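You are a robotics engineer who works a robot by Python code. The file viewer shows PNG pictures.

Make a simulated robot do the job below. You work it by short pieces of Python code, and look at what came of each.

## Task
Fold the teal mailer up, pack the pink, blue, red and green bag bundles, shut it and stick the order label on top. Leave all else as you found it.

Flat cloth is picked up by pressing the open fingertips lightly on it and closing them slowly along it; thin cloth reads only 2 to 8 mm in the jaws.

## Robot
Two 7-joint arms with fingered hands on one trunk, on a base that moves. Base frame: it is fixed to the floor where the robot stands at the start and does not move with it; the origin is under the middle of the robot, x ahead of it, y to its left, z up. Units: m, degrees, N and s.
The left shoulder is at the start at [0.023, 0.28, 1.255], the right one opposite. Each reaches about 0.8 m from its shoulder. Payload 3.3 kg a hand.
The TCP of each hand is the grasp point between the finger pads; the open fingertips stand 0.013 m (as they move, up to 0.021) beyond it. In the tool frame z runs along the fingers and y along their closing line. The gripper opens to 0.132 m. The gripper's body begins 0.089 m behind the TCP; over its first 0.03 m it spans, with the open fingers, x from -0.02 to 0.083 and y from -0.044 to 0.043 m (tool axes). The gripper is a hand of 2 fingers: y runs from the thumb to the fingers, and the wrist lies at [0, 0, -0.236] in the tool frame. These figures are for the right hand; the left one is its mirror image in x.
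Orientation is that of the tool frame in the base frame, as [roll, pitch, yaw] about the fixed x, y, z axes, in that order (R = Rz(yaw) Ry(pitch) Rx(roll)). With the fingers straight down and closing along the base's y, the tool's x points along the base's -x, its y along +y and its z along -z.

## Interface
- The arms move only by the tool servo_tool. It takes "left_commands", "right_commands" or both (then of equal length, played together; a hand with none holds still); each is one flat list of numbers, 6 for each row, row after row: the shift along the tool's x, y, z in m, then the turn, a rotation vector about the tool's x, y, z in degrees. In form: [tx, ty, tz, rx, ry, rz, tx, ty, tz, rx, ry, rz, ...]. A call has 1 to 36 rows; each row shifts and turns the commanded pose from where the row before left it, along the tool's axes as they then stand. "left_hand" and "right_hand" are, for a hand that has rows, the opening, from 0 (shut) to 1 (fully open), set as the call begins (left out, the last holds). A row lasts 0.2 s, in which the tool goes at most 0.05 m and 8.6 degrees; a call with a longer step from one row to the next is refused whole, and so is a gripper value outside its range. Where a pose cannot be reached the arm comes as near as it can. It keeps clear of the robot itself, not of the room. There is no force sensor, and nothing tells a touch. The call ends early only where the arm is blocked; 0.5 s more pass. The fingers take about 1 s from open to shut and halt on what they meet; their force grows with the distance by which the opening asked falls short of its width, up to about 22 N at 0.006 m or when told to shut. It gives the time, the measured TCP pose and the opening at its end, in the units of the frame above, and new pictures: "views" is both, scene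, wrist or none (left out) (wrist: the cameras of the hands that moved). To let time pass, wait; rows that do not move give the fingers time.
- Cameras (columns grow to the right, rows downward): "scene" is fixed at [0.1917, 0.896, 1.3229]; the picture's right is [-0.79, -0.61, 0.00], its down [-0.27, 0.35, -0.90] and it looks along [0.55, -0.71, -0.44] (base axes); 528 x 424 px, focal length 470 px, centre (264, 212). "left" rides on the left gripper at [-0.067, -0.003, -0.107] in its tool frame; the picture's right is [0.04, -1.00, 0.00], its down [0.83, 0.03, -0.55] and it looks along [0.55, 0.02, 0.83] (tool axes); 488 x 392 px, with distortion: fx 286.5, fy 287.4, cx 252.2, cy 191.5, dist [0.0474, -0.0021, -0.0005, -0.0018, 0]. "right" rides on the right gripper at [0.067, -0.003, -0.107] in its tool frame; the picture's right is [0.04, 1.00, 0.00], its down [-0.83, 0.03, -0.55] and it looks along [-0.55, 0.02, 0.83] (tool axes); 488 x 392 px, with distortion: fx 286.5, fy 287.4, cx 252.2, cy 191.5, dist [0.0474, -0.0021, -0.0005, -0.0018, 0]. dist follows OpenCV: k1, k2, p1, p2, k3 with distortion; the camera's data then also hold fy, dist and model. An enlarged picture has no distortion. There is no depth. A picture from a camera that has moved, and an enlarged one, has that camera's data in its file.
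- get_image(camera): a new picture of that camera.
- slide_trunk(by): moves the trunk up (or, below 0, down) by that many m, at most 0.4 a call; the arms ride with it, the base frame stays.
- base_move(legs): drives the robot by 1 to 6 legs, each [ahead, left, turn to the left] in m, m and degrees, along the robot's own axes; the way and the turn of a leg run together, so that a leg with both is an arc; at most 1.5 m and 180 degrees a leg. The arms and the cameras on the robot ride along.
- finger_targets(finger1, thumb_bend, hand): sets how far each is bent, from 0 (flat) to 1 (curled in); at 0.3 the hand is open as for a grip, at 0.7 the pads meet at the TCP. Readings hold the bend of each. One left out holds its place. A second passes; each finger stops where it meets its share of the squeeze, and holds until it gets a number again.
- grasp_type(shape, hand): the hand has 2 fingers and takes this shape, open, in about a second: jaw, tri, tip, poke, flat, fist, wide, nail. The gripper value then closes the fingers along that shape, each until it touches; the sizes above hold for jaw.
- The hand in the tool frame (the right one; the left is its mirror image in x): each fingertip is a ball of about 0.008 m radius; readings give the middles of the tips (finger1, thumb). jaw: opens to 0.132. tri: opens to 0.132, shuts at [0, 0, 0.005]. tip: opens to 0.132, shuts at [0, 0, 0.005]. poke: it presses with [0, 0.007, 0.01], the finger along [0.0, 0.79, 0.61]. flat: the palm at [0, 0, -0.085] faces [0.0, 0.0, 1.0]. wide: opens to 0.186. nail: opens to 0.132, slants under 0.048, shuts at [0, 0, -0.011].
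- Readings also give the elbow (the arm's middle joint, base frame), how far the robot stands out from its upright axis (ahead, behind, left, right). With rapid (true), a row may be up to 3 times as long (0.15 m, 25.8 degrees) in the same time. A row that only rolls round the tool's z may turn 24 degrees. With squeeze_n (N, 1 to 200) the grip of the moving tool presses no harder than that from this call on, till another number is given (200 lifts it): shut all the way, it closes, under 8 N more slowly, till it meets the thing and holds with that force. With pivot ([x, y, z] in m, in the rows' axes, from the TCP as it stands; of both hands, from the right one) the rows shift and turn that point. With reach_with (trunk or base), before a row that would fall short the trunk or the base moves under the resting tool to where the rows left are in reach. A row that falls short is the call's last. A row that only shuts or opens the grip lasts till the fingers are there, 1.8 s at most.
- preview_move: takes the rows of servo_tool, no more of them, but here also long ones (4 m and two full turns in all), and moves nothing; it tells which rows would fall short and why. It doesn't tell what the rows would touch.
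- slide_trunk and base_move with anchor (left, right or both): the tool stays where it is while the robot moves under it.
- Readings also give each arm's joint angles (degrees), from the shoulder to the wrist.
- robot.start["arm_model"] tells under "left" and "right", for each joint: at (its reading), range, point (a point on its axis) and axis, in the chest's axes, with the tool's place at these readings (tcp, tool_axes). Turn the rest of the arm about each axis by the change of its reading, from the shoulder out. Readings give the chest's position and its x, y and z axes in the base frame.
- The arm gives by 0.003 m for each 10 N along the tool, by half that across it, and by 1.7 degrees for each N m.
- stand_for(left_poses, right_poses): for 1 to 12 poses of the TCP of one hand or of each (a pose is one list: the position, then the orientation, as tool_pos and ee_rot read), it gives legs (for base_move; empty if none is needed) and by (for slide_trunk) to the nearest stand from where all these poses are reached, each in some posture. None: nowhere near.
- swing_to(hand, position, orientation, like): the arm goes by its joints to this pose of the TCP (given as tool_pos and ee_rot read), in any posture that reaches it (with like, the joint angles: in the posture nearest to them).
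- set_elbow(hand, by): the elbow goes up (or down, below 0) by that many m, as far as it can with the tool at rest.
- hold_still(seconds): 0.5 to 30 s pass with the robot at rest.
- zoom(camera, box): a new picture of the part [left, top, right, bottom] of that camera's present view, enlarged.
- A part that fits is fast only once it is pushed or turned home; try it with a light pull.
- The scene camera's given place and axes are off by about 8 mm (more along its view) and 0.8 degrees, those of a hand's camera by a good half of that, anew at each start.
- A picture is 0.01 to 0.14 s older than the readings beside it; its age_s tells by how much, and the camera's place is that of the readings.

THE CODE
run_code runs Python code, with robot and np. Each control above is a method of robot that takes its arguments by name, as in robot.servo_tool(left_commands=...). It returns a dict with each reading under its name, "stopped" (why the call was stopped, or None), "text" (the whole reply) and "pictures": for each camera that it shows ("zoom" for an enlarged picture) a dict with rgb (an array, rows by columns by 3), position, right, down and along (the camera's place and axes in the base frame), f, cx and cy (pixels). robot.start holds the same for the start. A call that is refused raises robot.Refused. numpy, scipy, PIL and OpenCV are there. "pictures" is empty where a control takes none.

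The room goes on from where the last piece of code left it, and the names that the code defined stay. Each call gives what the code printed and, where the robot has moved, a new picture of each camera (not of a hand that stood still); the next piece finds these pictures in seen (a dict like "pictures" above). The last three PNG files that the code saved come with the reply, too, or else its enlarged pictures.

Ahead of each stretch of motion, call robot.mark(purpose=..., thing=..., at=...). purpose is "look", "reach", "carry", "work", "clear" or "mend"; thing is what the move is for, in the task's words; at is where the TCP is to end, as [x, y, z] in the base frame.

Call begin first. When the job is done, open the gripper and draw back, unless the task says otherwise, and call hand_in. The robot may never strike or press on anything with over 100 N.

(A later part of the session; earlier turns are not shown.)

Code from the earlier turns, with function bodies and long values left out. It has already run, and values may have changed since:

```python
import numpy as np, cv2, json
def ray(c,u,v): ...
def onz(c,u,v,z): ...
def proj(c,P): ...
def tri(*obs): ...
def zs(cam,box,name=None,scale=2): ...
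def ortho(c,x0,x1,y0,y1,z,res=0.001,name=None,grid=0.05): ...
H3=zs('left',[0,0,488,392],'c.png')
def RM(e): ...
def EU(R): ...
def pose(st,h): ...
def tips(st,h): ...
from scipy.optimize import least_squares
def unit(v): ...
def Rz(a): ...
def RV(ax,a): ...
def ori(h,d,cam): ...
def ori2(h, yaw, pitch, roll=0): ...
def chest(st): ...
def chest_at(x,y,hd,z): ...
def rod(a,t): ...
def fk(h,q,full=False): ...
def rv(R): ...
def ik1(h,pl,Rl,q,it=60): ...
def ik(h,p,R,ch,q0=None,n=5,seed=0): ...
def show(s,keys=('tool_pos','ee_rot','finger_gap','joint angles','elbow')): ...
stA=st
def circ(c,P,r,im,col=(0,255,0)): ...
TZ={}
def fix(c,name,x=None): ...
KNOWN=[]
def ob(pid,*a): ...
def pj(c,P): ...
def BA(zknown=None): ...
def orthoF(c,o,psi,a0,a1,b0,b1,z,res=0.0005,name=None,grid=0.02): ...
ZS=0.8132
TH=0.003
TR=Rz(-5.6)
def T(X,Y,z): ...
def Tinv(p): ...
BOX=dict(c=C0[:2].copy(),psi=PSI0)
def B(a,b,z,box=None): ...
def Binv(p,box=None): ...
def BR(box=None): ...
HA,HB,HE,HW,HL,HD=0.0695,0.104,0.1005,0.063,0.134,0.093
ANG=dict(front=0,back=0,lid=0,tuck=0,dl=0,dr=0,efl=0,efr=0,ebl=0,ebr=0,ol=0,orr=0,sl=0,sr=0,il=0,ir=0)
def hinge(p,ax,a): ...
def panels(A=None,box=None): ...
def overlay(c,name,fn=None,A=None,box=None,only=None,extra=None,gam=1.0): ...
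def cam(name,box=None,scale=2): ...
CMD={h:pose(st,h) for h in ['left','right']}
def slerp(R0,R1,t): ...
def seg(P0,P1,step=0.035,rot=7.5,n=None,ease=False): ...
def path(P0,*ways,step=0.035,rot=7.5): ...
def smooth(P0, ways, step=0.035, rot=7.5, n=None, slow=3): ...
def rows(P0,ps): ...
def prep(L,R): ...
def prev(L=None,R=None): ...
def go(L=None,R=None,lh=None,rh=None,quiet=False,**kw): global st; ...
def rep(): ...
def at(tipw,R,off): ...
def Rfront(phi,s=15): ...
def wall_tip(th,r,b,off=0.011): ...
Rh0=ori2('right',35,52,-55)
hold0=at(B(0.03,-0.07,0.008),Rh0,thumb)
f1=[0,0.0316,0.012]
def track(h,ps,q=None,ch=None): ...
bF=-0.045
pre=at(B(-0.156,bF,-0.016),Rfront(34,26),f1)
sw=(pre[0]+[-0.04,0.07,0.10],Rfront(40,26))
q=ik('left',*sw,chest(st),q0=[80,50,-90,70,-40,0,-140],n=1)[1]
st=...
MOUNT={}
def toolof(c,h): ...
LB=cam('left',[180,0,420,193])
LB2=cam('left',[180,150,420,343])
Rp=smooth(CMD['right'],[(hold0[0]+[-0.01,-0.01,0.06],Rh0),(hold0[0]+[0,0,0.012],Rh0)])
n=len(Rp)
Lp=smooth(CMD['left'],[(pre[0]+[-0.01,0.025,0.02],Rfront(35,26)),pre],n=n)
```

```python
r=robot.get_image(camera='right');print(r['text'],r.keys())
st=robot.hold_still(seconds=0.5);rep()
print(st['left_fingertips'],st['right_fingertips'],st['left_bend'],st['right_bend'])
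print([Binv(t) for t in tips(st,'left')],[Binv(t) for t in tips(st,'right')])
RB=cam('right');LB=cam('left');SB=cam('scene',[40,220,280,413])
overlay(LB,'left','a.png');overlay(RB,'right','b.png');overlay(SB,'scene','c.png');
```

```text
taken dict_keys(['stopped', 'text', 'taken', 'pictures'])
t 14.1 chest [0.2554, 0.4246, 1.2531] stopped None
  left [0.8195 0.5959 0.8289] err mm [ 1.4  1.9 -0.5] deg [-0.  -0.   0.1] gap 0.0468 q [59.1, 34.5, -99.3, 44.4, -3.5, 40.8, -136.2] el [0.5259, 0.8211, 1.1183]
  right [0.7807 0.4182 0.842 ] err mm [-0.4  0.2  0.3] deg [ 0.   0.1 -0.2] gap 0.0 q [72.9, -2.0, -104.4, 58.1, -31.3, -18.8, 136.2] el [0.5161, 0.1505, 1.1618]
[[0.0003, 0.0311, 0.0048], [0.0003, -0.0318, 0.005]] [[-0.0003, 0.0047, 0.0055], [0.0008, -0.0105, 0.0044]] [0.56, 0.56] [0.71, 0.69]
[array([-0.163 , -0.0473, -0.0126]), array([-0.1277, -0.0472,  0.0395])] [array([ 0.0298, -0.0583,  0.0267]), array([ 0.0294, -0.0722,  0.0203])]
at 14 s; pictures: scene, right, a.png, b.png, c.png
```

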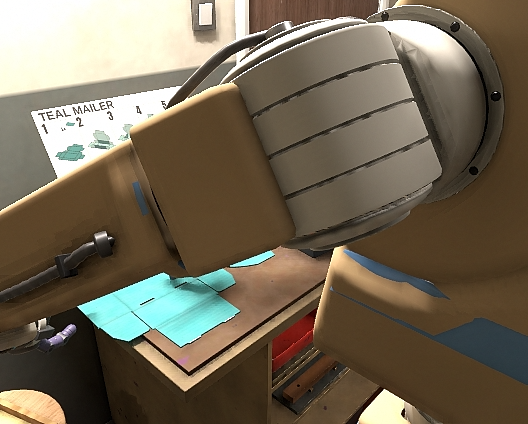

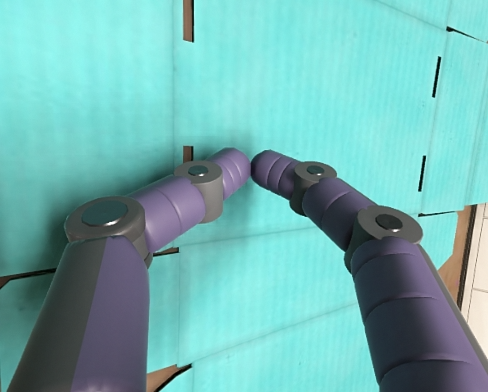

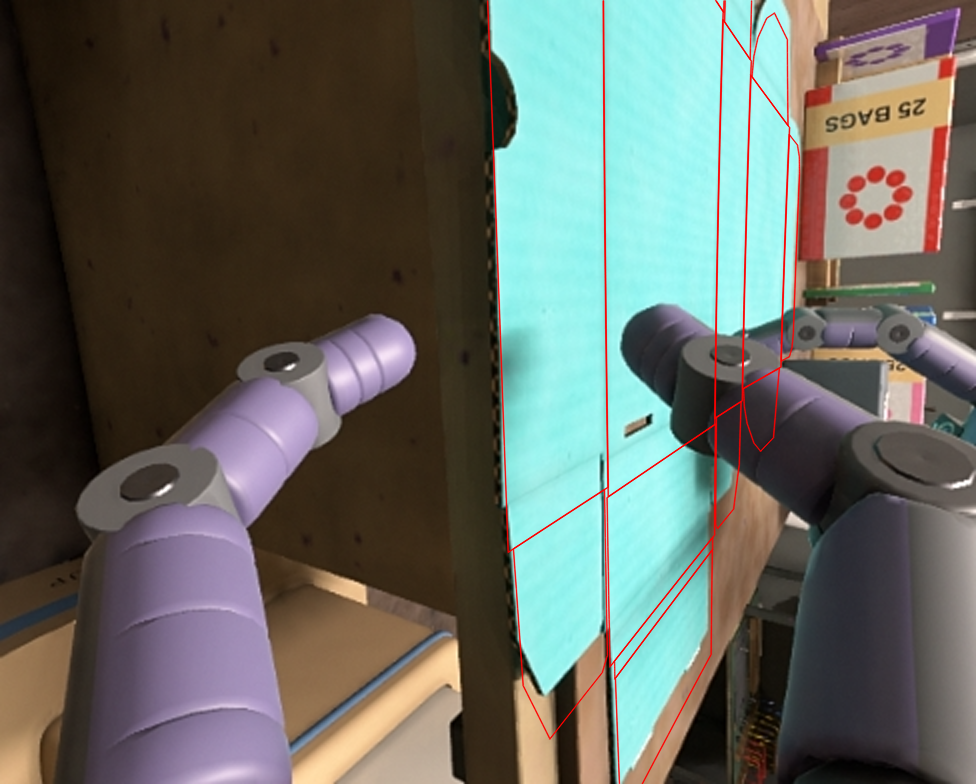

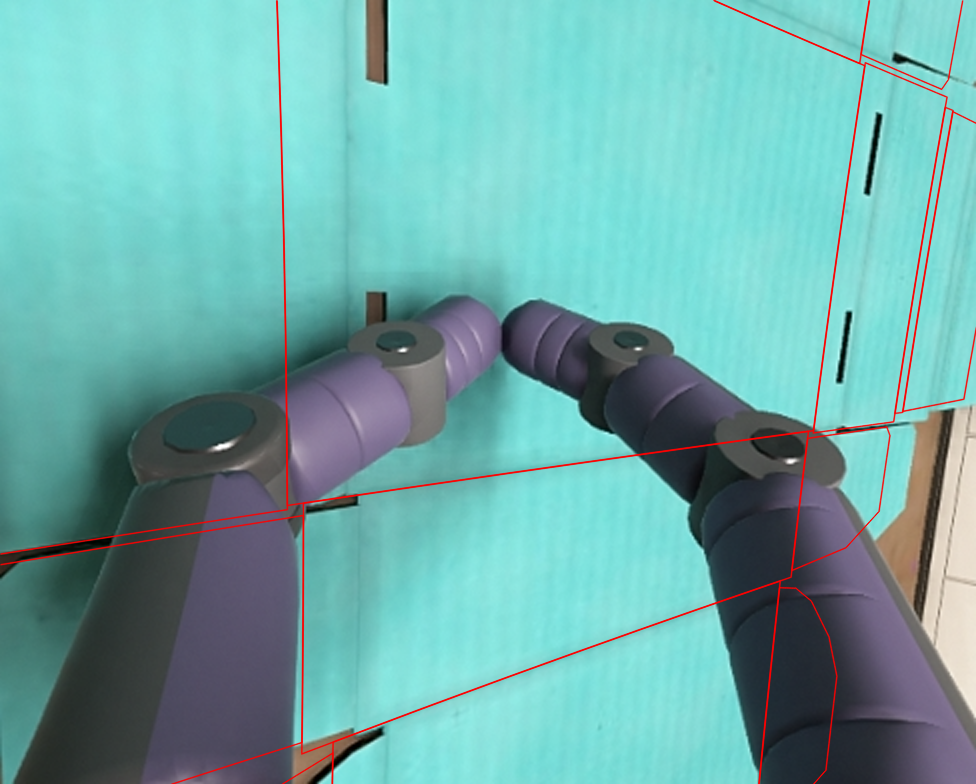

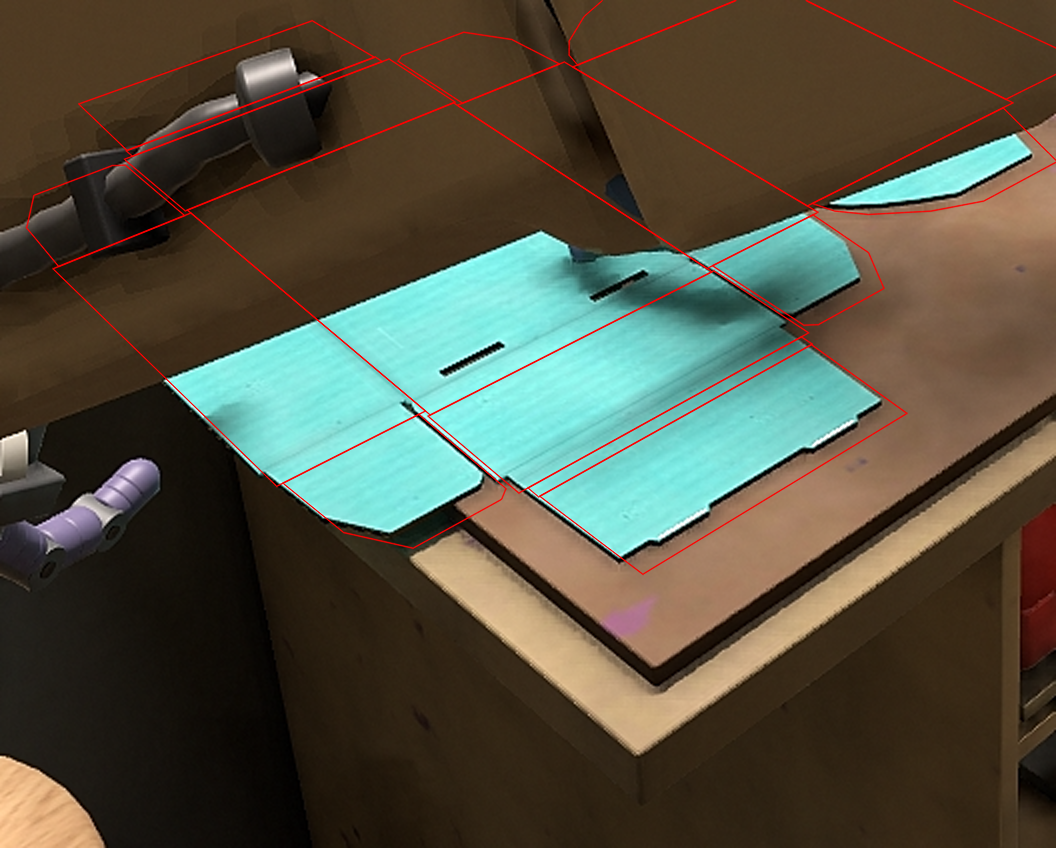

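```python
def ppt(pan,ab,A=None,box=None,w=0):
    return (panels(A,box)[pan][0]@[ab[0],ab[1],w,1])[:3]
def fit(obs,free,apply=True):
    keys=list(free)
    def un(x):
        A=dict(ANG);bx=dict(c=BOX['c'].copy(),psi=BOX['psi'])
        for k,v in zip(keys,x):
            if k=='x': bx['c'][0]+=v/1000
            elif k=='y': bx['c'][1]+=v/1000
            elif k=='psi': bx['psi']+=v
            else: A[k]+=v
        return A,bx
    cf=[fix(o[1],o[0]) for o in obs]
    def f(x):
        A,bx=un(x);P=panels(A,bx);r=[]
        for c,o in zip(cf,obs):
            p=(P[o[3]][0]@[o[4][0],o[4][1],o[4][2] if len(o[4])>2 else 0,1])[:3]
            r+=list((proj(c,p)[0]-o[2])*np.linalg.norm(p-c['position'])/c['f']*1000)
        return np.r_[r,0.01*x]
    r=least_squares(f,np.zeros(len(keys)),loss='soft_l1');A,bx=un(r.x)
    print('delta',dict(zip(keys,np.round(r.x,1))),'res mm',np.round(r.fun[:-len(keys)],1))
    if apply: ANG.update(A);BOX.update(bx)
    print(bx,Tinv([*bx['c'],0]),{k:round(float(v),1) for k,v in A.items() if v})
fit([('scene',SB,(622,557),'ir',(-.063,-.2355)),('scene',SB,(882,402),'ir',(.063,-.2355)),('scene',SB,(404,403),'base',(-.071,-.1024)),
('right',RB,(358,499),'base',(.071,-.1024)),('right',RB,(837,431),'base',(.071,.1024)),('right',RB,(894,57),'base',(-.071,.1024)),('left',LB,(602,455),'base',(-.071,-.1024))],['x','y','psi'])
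f1=[0,0.0311,0.0048];thumb=[0,-0.0105,0.0044]
hold0=at(B(0.03,-0.075,0.008-0.003),Rh0,thumb)
und=at(wall_tip(-7,0.0565,bF-0.008),Rfront(34,26),f1);print(Tinv(wall_tip(-7,0.0565,bF-0.008)))
robot.mark(purpose='reach',thing='teal mailer: pin the base, finger under the front wall',at=[float(v) for v in und[0]])
Rp=smooth(CMD['right'],[hold0],step=0.006,slow=2)
Lp=smooth(CMD['left'],[und],n=len(Rp),slow=2)
go(Lp,Rp)
print([Binv(t) for t in tips(st,'left')],[Binv(t) for t in tips(st,'right')],st['right_fingertips'])
```

```text
delta {'x': np.float64(14.3), 'y': np.float64(0.5), 'psi': np.float64(0.5)} res mm [-0.2 -0.5 -0.3 -1.5 -0.3 -0.7  0.1 -1.  -2.3 -3.4 -5.1  1.1  0.7  0.8]
{'c': array([0.8635, 0.4421]), 'psi': np.float64(-96.83170386881781)} [ 0.2823 -0.0915  0.    ] {}
[0.232  0.0338 0.7954]
t 16.1 chest [0.2544, 0.4238, 1.2555] stopped None
  left [0.8217 0.5589 0.8239] err mm [-0.2  0.7  0.3] deg [-0.   0.1  0.1] gap 0.0468 q [58.7, 30.5, -98.9, 44.4, -3.4, 36.6, -135.3] el [0.5314, 0.8015, 1.1123]
  right [0.791  0.4206 0.8292] err mm [-1.2  2.   2.2] deg [0.1 0.1 0. ] gap 0.0 q [71.0, -5.5, -105.1, 49.2, -29.3, -14.5, 133.1] el [0.514, 0.1701, 1.1556]
[array([-0.1247, -0.0536, -0.0176]), array([-0.0895, -0.0534,  0.0345])] [array([ 0.0278, -0.0637,  0.0148]), array([ 0.0288, -0.0724,  0.0097])] [[0.0003, 0.0043, 0.0044], [-0.0006, -0.0058, 0.004]]
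at 16 s; pictures: scene, right, left
```

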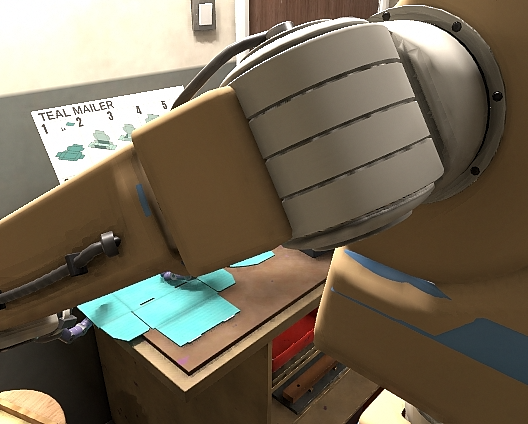

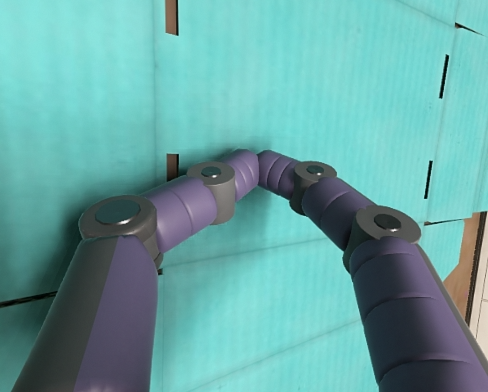

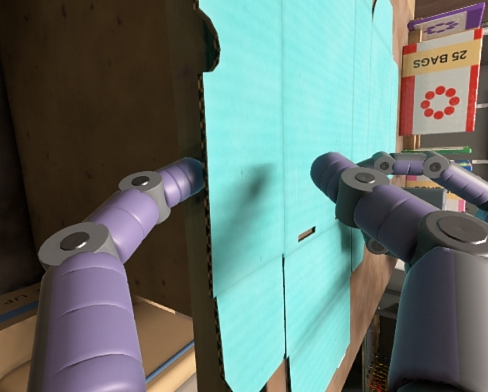

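```python
def intool(c,h,uv,xplane):
    cf=fix(c,h);p,R=toolof(c,h);o,d=ray(cf,*uv);o=R.T@(o-p);d=R.T@d;return o+d*(xplane-o[0])/d[0]
print('open',[intool(H3,'left',uv,-0.0105) for uv in [(90,500),(127,378),(913,351)]])
print('0.35',[intool(LB,'left',uv,-0.0105) for uv in [(148,481),(281,361),(730,355),(921,457)]])
print('shut',[intool(RB,'right',uv,0.0105) for uv in [(209,426),(395,341),(630,340),(777,443)]])
```

```text
open [array([-0.0105,  0.0559, -0.0517]), array([-0.0105,  0.067 , -0.0219]), array([-0.0105, -0.0672, -0.0222])]
0.35 [array([-0.0105,  0.0505, -0.0483]), array([-0.0105,  0.0426, -0.0176]), array([-0.0105, -0.0371, -0.0211]), array([-0.0105, -0.0526, -0.0485])]
shut [array([ 0.0105, -0.0404, -0.0439]), array([ 0.0105, -0.0194, -0.0189]), array([ 0.0105,  0.0224, -0.0156]), array([ 0.0105,  0.0376, -0.044 ])]
at 16 s; pictures: none, as the robot has not moved
```

```python
def tipy(o): return 0.0082+0.066*o
def hand(h,P,o,o2=None):
    p,R=P;S=[];lab=[]
    for sg,oo,nm in [(1,o,'f1'),(-1,o if o2 is None else o2,'th')]:
        ty=tipy(oo);xs=[.008,.031,.074,.101]
        J=[(np.array([0,.028,-.095]),.012),(np.array([0,np.interp(ty,xs,[.039,.051,.058,.073]),np.interp(ty,xs,[-.044,-.048,-.05,-.06])]),.0115),
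           (np.array([0,np.interp(ty,xs,[.021,.040,.067,.09]),np.interp(ty,xs,[-.017,-.019,-.022,-.036])]),.0098),(np.array([0,ty,np.interp(ty,xs,[.005,.005,.005,-.013])]),.008)]
        for j in range(3):
            for t in np.linspace(0,1,6)[(1 if j else 0):]:
                q=J[j][0]*(1-t)+J[j+1][0]*t;S.append([q[0],sg*q[1],q[2],J[j][1]*(1-t)+J[j+1][1]*t]);lab.append(nm+(' tip' if j==2 and t==1 else ' l%d'%j))
    sx=1 if h=='right' else -1
    for y in [-.024,0,.024]:
        for z in [-.108,-.125]: S.append([0,y,z,.022]);lab.append('palm')
    for z,r in [(-.15,.033),(-.18,.033),(-.21,.036),(-.24,.045)]: S.append([0,0,z,r]);lab.append('wrist')
    for x,z,r in [(.072,-.112,.018),(.045,-.122,.01),(.06,-.135,.008),(-.028,-.125,.012)]: S.append([sx*x,0,z,r]);lab.append('cam')
    S=np.array(S);S[:,:3]=S[:,:3]@R.T+p;return S,lab
def hh(a,b):
    D=np.linalg.norm(a[0][:,None,:3]-b[0][None,:,:3],axis=2)-a[0][:,3:4]-b[0][:,3];i,j=np.unravel_index(D.argmin(),D.shape);return round(D.min()*1000),a[1][i],b[1][j]
def hp(a,A=None,box=None,lim=6,skip=()):
    out=[]
    for k,(M,_,P) in panels(A,box).items():
        if k in skip: continue
        L=(a[0][:,:3]-M[:3,3])@M[:3,:3];cnt=(P*1000).astype(np.float32)
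        d2=np.array([max(0,-cv2.pointPolygonTest(cnt,(float(x*1000),float(y*1000)),True))/1000 for x,y in L[:,:2]])
        d=np.hypot(d2,np.maximum(np.abs(L[:,2]+TH/2)-TH/2,0))-a[0][:,3];i=d.argmin()
        if d[i]*1000<lim: out.append((k,a[1][i],round(d[i]*1000)))
    return out
def slab(p0,p1,th,z0,z1):
    p0=np.array(p0);p1=np.array(p1);d=p1-p0;return (np.r_[(p0+p1)/2,(z0+z1)/2],Rz(np.degrees(np.arctan2(d[1],d[0]))),np.array([np.linalg.norm(d)/2,th/2,(z1-z0)/2]))
ENV={'board':(T(.239,-.33,.805),TR,np.array([.239,.33,.005])),'table':(T(.339,-.33,.785),TR,np.array([.356,.352,.015])),
'printer':slab((.596,.130),(.706,.106),.115,.81,.886),'pink':slab((.557,-.026),(.705,-.040),.008,.81,.915),'blue':slab((.732,-.031),(.746,.117),.008,.81,.915),
'green':slab((.7485,-.110),(.7635,.037),.008,.81,.915),'red':slab((.799,.070),(.947,.056),.008,.81,.915),'black':slab((.839,-.119),(.853,.028),.008,.81,.915),'purple':slab((.93,-.128),(.944,.019),.008,.81,.915)}
def he(a,lim=6):
    out=[]
    for k,(c,R,hs) in ENV.items():
        L=np.abs((a[0][:,:3]-c)@R)-hs;d=np.linalg.norm(np.maximum(L,0),axis=1)+np.minimum(L.max(1),0)-a[0][:,3];i=d.argmin()
        if d[i]*1000<lim: out.append((k,a[1][i],round(d[i]*1000)))
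    return out
def foldF(th): return at(wall_tip(th,np.interp(th,[-10,5,30],[.0565,.0565,.047]),np.interp(th,[0,60],[-0.053,-0.04])),Rfront(np.interp(th,[0,90,125],[34,76,82]),np.interp(th,[0,90],[26,16])),f1)
HR=hand('right',CMD['right'],0)
for th in [-7,0,10,20,40,60,90,115,125]:
    a=hand('left',foldF(th),0.35);print(th,hh(a,HR),hp(a,dict(ANG,front=max(th,0))),he(a))
fold=[foldF(th) for th in [-3,2,8,15,23,32,42,52,62,72,82,91,99,106,112,115]]
back=[foldF(th) for th in [108,98,88,78,72]]
prev(fold+back)
```

```text
-7 (105, 'th tip', 'f1 tip') [('front', 'f1 l2', 4)] [('table', 'f1 tip', 4)]
0 (108, 'th tip', 'f1 tip') [('front', 'f1 l2', -2)] [('table', 'f1 tip', 6)]
10 (105, 'th tip', 'f1 tip') [('front', 'f1 l2', -1)] []
20 (99, 'th tip', 'f1 l2') [('front', 'f1 l2', -1)] []
40 (86, 'th l0', 'cam') [('front', 'f1 tip', 1)] []
60 (72, 'th l0', 'cam') [('front', 'f1 tip', 1)] []
90 (47, 'th tip', 'f1 l1') [('front', 'f1 tip', 2)] []
115 (24, 'th l1', 'f1 l0') [('front', 'f1 tip', 2)] []
125 (15, 'th l1', 'f1 l0') [('front', 'f1 tip', 2)] []
21 rows | every row is in reach
left fingertips at the last pose, as now bent (base frame): [[0.835, 0.54, 0.854], [0.828, 0.482, 0.878]]
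at 16 s; pictures: scene
```

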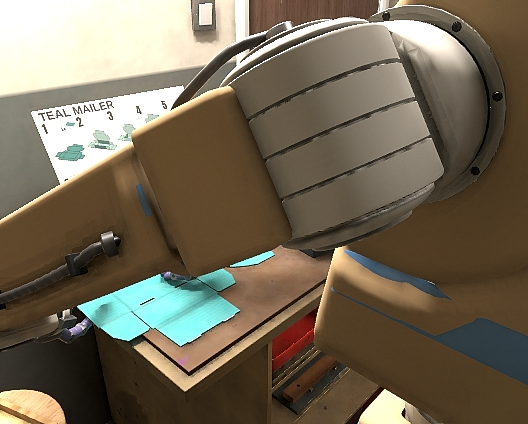

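```python
robot.mark(purpose='work',thing='teal mailer: fold the front wall up',at=[float(v) for v in fold[-1][0]])
go(fold)
LB=cam('left');RB=cam('right');SB=cam('scene',[40,220,280,413])
A=dict(ANG,front=113)
overlay(LB,'left','a.png',A);overlay(RB,'right','b.png',A);overlay(SB,'scene','c.png',A);
```

```text
t 19.8 chest [0.2551, 0.4229, 1.256] stopped None
  left [0.8275 0.4796 0.8705] err mm [1.5 3.1 0.3] deg [ 0.5 -0.3 -0.1] gap 0.0452 q [88.2, 0.1, -120.2, 44.6, -47.9, 12.0, -125.8] el [0.5825, 0.6486, 1.2274]
  right [0.7934 0.4184 0.8303] err mm [ 1.2 -0.2  3.3] deg [ 0.  -0.2 -0.2] gap 0.0 q [71.3, -5.2, -105.0, 49.6, -29.4, -15.0, 133.2] el [0.5147, 0.1693, 1.1545]
at 20 s; pictures: scene, left, a.png, b.png, c.png
```

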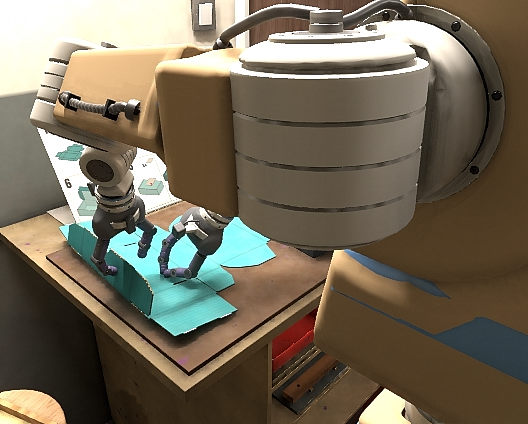

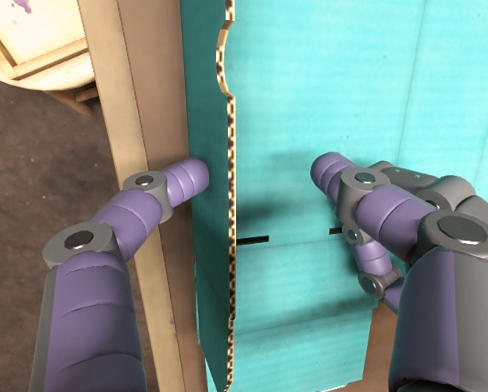

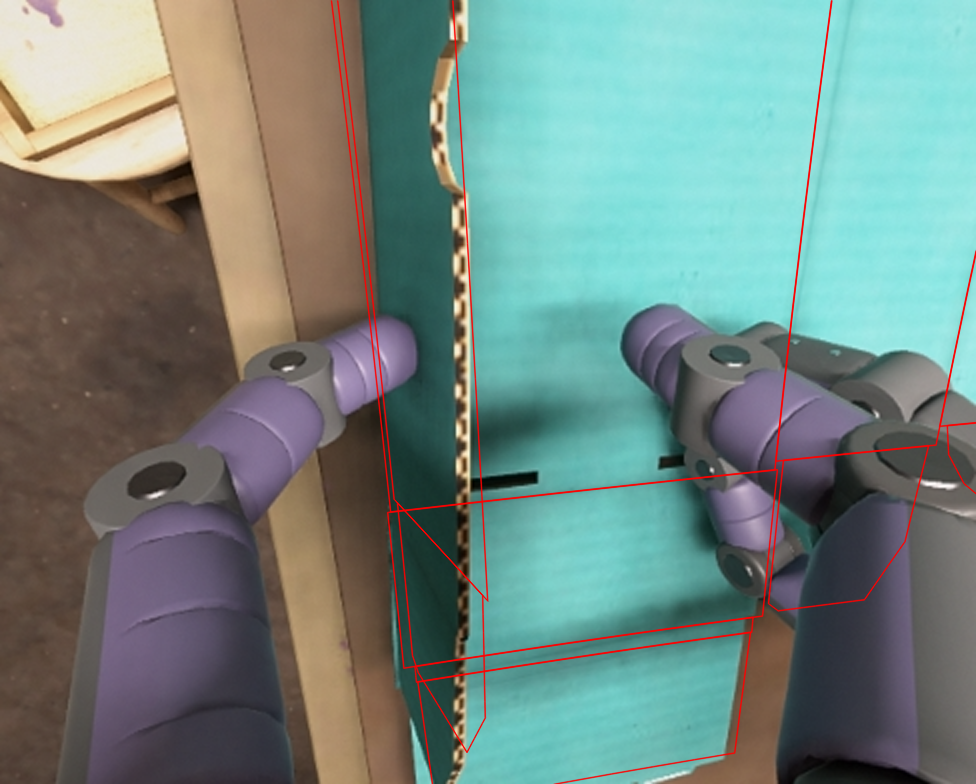

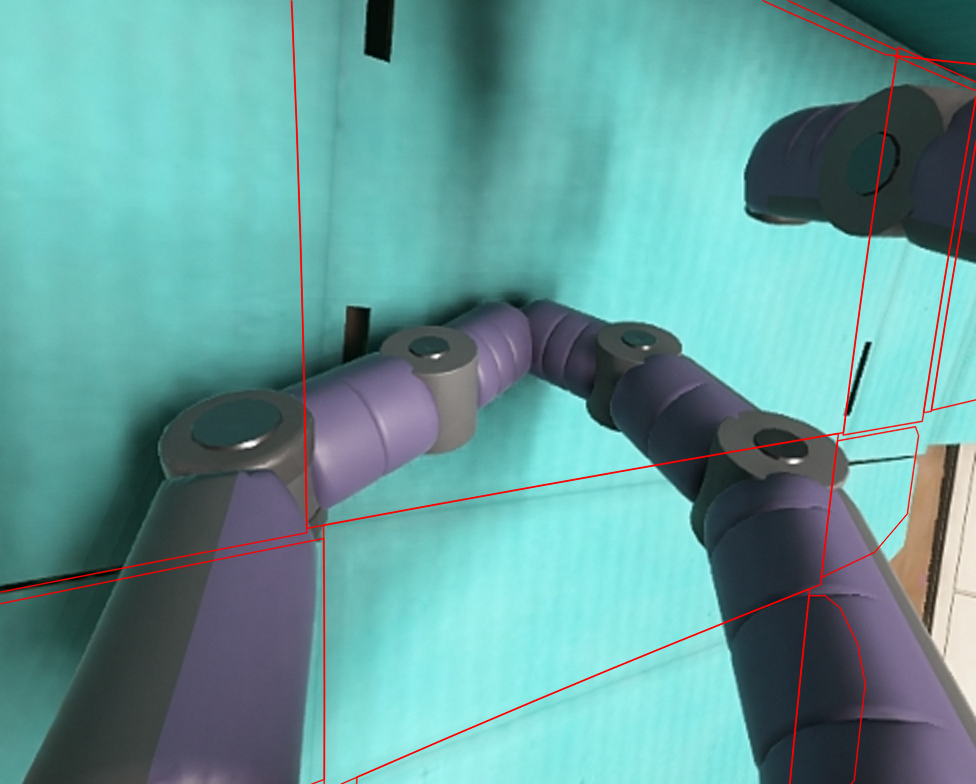

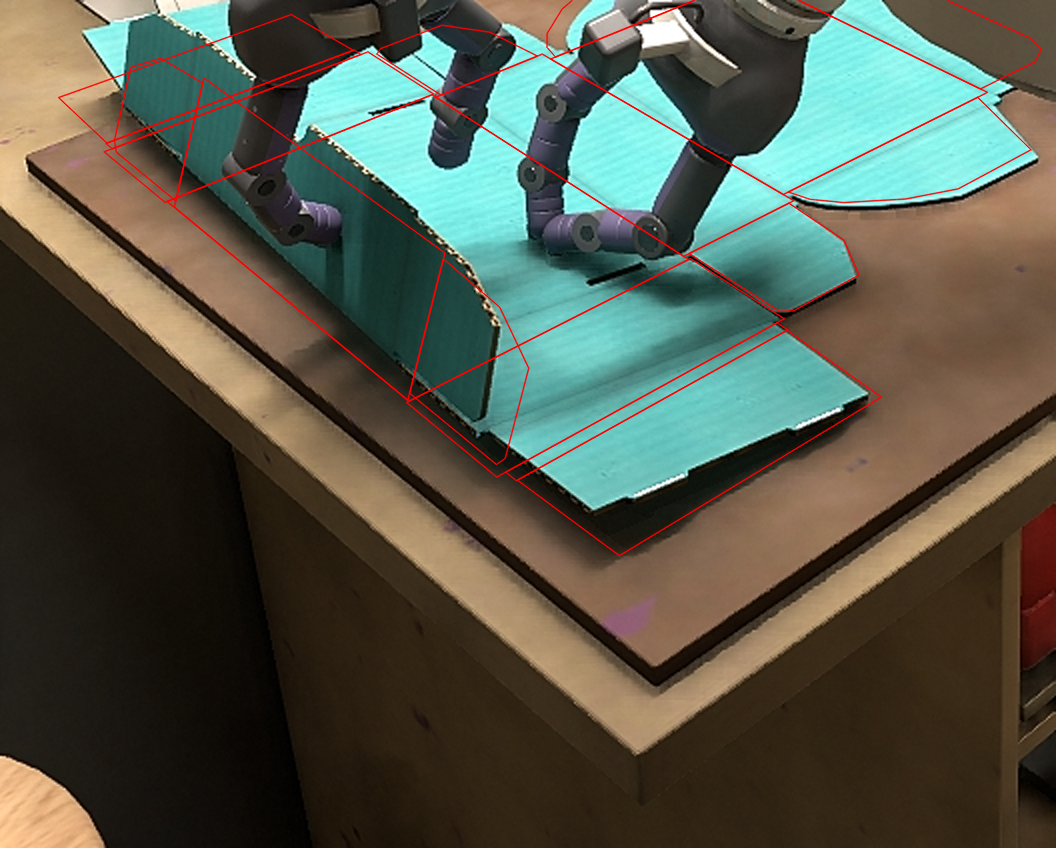

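```python
_pan=panels
import types
ANG['tilt']=0;ANG['roll']=0;ANG['dz']=0
def panels(A=None,box=None):
    A=A or ANG;box=box or BOX;out=_pan(A,box)
    if not(A.get('tilt') or A.get('roll') or A.get('dz')): return out
    W=np.eye(4);W[:3,:3]=Rz(box['psi']);W[:3,3]=[*box['c'],ZS]
    M=hinge([HA*np.sign(A['tilt']),0,-TH],[0,1,0],A['tilt'])@hinge([0,-HB*np.sign(A['roll']),-TH],[1,0,0],A['roll']);M[2,3]+=A['dz']/1000
    G=W@M@np.linalg.inv(W)
    return {k:(G@m,P@G[:3,:3].T+G[:3,3],Q) for k,(m,P,Q) in out.items()}
ANG.update(front=105,tilt=6,back=6)
fit([('scene',SB,(594,509),'ir',(-.063,-.2355)),('scene',SB,(868,396),'ir',(.063,-.2355)),('scene',SB,(83,29),'il',(-.063,.2355)),('scene',SB,(499,323),'efr',(-.114,-.166)),('scene',SB,(129,18),'efl',(-.114,.166,-.003)),
('scene',SB,(688,256),'base',(.071,-.1024)),('scene',SB,(1037,159),'dr',(.242,-.147)),('scene',SB,(856,274),'ebr',(.114,-.166)),
('left',LB,(469,43),'front',(-.1325,.0115)),('left',LB,(467,194),'front',(-.1325,-.0115)),('left',LB,(537,472),'base',(-.022,-.0955)),('right',RB,(394,62),'base',(-.022,-.0955)),('right',RB,(369,308),'base',(.022,-.0955)),('right',RB,(871,342),'base',(.022,.0995))],['x','y','psi','tilt','back','front','roll'])
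overlay(LB,'left','a.png');overlay(SB,'scene','c.png');
print(st['left_fingertips'],st['left_bend'],[Binv(t) for t in tips(st,'left')],[Binv(t) for t in tips(st,'right')])
```

```text
delta {'x': np.float64(3.3), 'y': np.float64(-5.1), 'psi': np.float64(-2.8), 'tilt': np.float64(1.9), 'back': np.float64(1.5), 'front': np.float64(-6.6), 'roll': np.float64(-0.2)} res mm [-0.2  0.6 -0.2  1.7 -0.8 11.  -0.7 -1.3  0.4 -0.2  0.1 -0.2  1.  -0.2 -0.2  2.  -0.2 -2.9  0.5 -0.3  1.2  1.8 -1.   1.   0.2  0.4  0.2 -0.6]
{'c': array([0.8668, 0.437 ]), 'psi': np.float64(-99.63696843169433)} [ 0.2861 -0.0963  0.    ] {'front': 98.4, 'back': 7.5, 'tilt': 7.9, 'roll': -0.2}
[[0.001, 0.0302, 0.0053], [0.0003, -0.0318, 0.005]] [0.57, 0.56] [array([-0.0644, -0.0467,  0.0472]), array([-0.0034, -0.0432,  0.0576])] [array([ 0.0287, -0.0631,  0.0156]), array([ 0.0299, -0.0716,  0.0138])]
at 20 s; pictures: a.png, c.png
```

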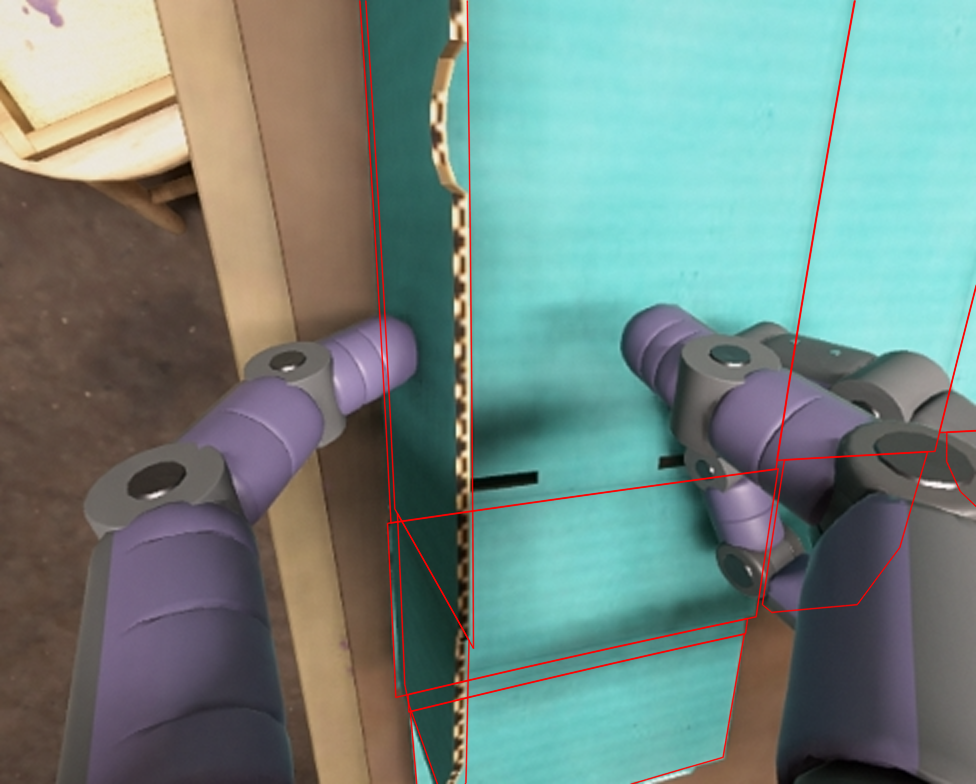

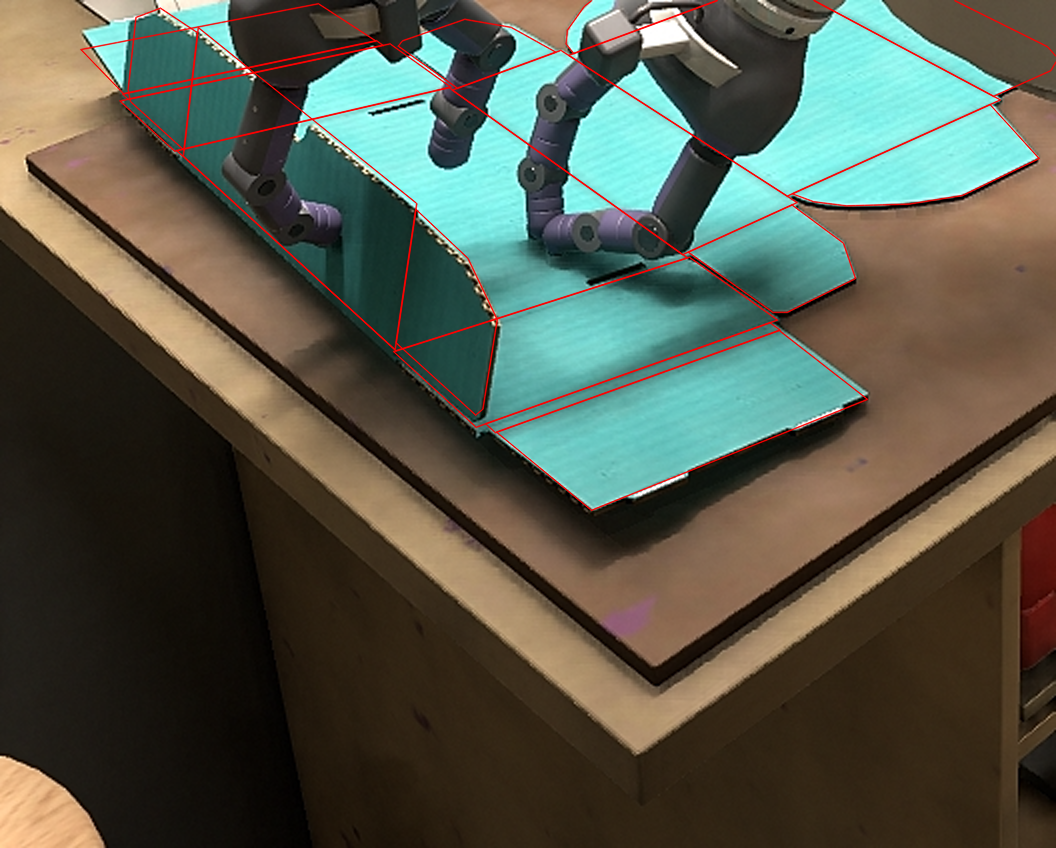

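```python
Rl=Rfront(76,16)
e1=at(B(-0.085,-0.047,0.042),Rl,f1);e2=at(B(-0.103,-0.047,0.042),Rl,f1)
robot.mark(purpose='work',thing='teal mailer: let the front wall settle',at=[float(v) for v in e2[0]])
go(smooth(CMD['left'],[e1,e2],step=0.01,slow=2))
LB=cam('left');RB=cam('right');SB=cam('scene',[40,200,280,393])
A=dict(ANG,front=75,tilt=0,back=0,roll=0)
overlay(LB,'left','a.png',A);overlay(SB,'scene','c.png',A);
```

```text
t 21.7 chest [0.2562, 0.4232, 1.2554] stopped None
  left [0.8311 0.5175 0.8665] err mm [-0.4 -0.5 -0.7] deg [-0.   0.1 -0.2] gap 0.0444 q [87.9, 10.2, -119.1, 50.6, -42.6, 14.7, -131.6] el [0.5862, 0.6966, 1.228]
  right [0.7938 0.4193 0.8279] err mm [1.6 0.7 0.9] deg [ 0.  -0.1 -0.1] gap 0.0 q [71.0, -5.5, -105.2, 49.2, -29.2, -14.7, 133.1] el [0.5156, 0.171, 1.151]
at 22 s; pictures: scene, left, a.png, c.png
```

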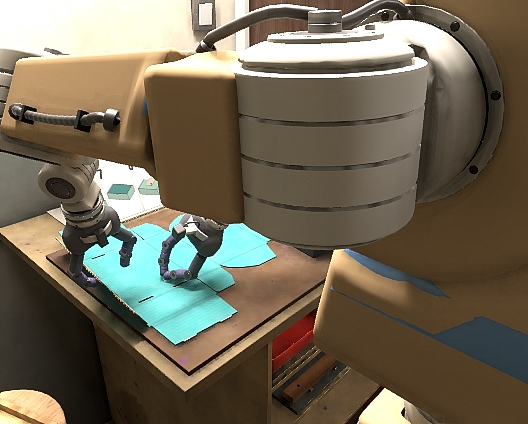

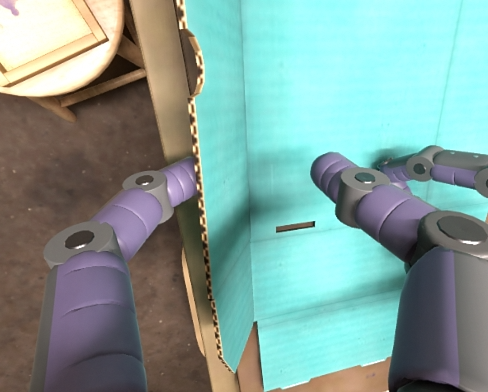

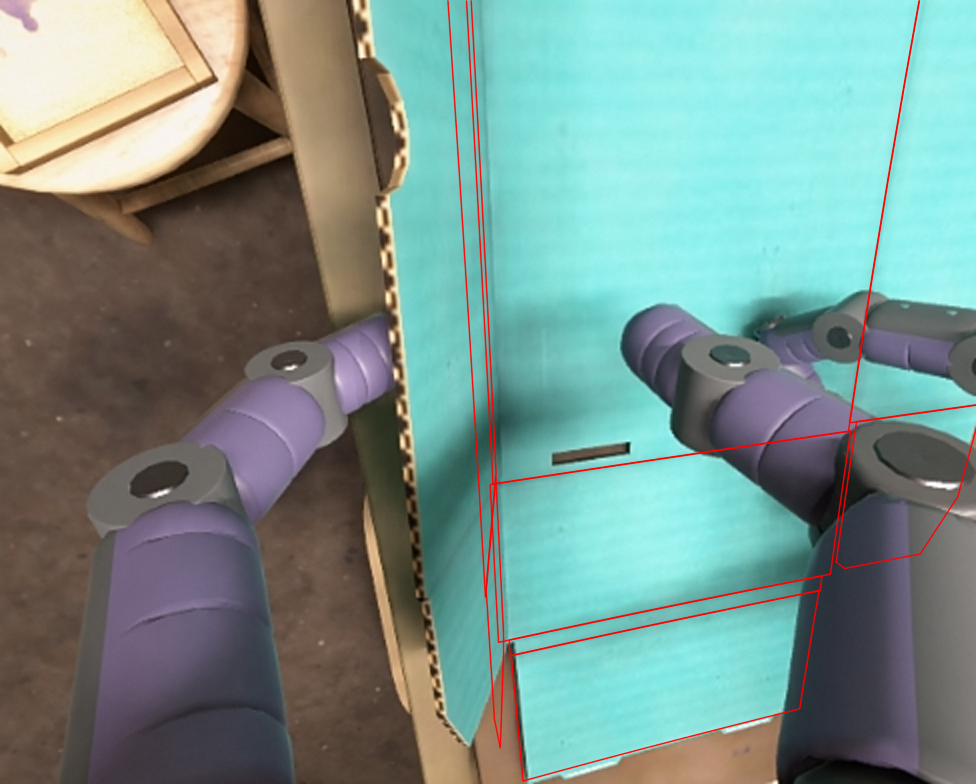

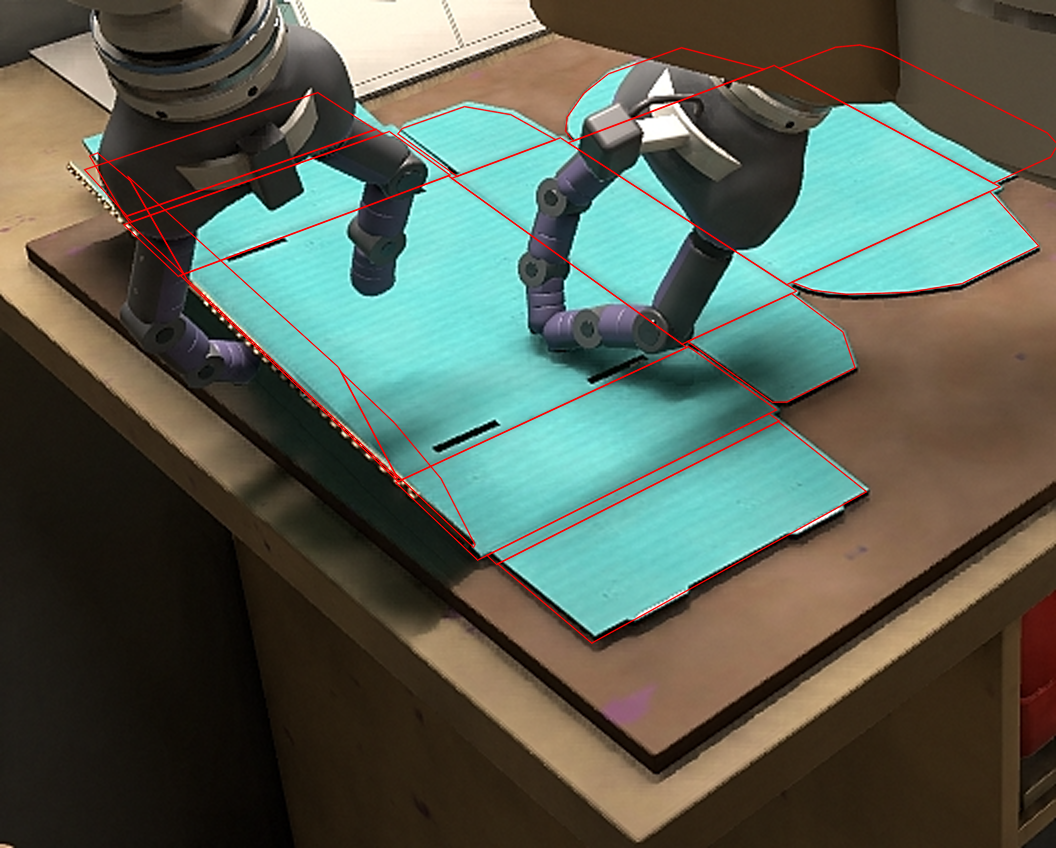

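```python
ANG.update(front=60,tilt=0,back=0,roll=0)
fit([('scene',SB,(595,635),'ir',(-.063,-.2355)),('scene',SB,(868,488),'ir',(.063,-.2355)),('scene',SB,(688,343),'base',(.071,-.1024)),('scene',SB,(1037,246),'dr',(.242,-.147)),('scene',SB,(453,175),'base',(.071,.1024)),('scene',SB,(433,448),'base',(-.051,-.0975)),
('left',LB,(375,58),'front',(-.1325,.0115)),('left',LB,(389,194),'front',(-.1325,-.0115)),('left',LB,(629,442),'base',(-.022,-.0955)),('left',LB,(552,453),'base',(-.051,-.0955))],['x','y','psi','tilt','front'])
print(hp(hand('left',pose(st,'left'),0.34)),st['left_fingertips'],st['left_bend'],st['right_fingertips'],[Binv(t) for t in tips(st,'right')])
z=cam('left',[130,130,250,226]);overlay(z,'left','a.png');
```

```text
delta {'x': np.float64(0.4), 'y': np.float64(-0.6), 'psi': np.float64(0.4), 'tilt': np.float64(0.8), 'front': np.float64(1.5)} res mm [ 1.3  0.5  0.4  0.5  0.2 -0.2  0.4  0.6 -0.9  0.2  0.4  0.9 -0.3 -2.9  0.2 -0.8  0.4 -0.1 -0.6  0.4]
{'c': array([0.8672, 0.4364]), 'psi': np.float64(-99.2384751889827)} [ 0.2866 -0.0968  0.    ] {'front': 61.5, 'tilt': 0.8}
[('front', 'f1 tip', 1)] [[-0.0001, 0.0294, 0.0048], [0.0003, -0.0318, 0.005]] [0.57, 0.56] [[-0.0003, 0.0046, 0.0047], [-0.0001, -0.0049, 0.0028]] [array([ 0.0267, -0.0636,  0.0132]), array([ 0.0277, -0.0727,  0.01  ])]
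at 22 s; pictures: a.png
```

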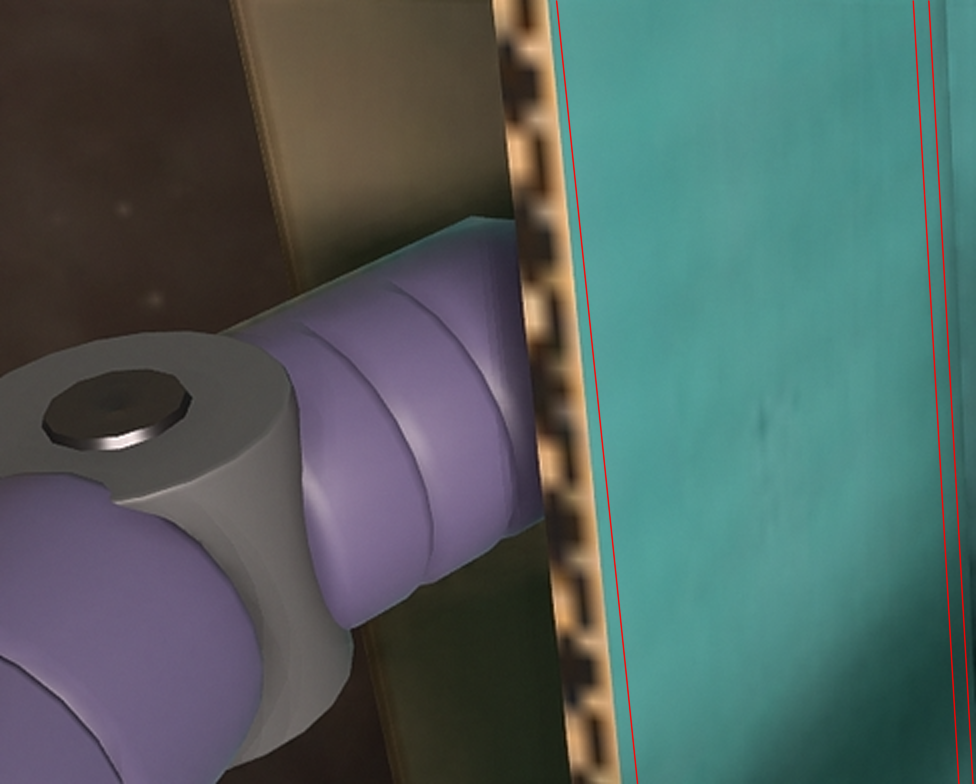

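```python
ANG['tilt']=0
ps=[at(wall_tip(th,0.053,-0.047),Rfront(ph,s),f1) for th,ph,s in [(54,74,17),(46,70,18),(38,66,19),(33,63,20)]]
robot.mark(purpose='work',thing='teal mailer: let the front wall settle',at=[float(v) for v in ps[-1][0]])
go(ps)
LB=cam('left');SB=cam('scene',[40,200,280,393])
A=dict(ANG,front=45)
overlay(LB,'left','a.png',A);overlay(SB,'scene','c.png',A);print(st['left_fingertips'])
```

```text
t 23.1 chest [0.2554, 0.4235, 1.2549] stopped None
  left [0.8342 0.5386 0.8528] err mm [-0.1  1.3  1.8] deg [ 0.1  0.  -0.3] gap 0.0472 q [81.6, 22.5, -113.9, 56.1, -29.6, 15.9, -134.9] el [0.5753, 0.7591, 1.1974]
  right [0.7923 0.4192 0.8285] err mm [0.1 0.6 1.5] deg [ 0.   0.1 -0.1] gap 0.0 q [71.0, -5.5, -105.2, 49.2, -29.3, -14.7, 133.1] el [0.5156, 0.171, 1.151]
[[0.0004, 0.0313, 0.0055], [0.0003, -0.0318, 0.005]]
at 23 s; pictures: scene, left, a.png, c.png
```

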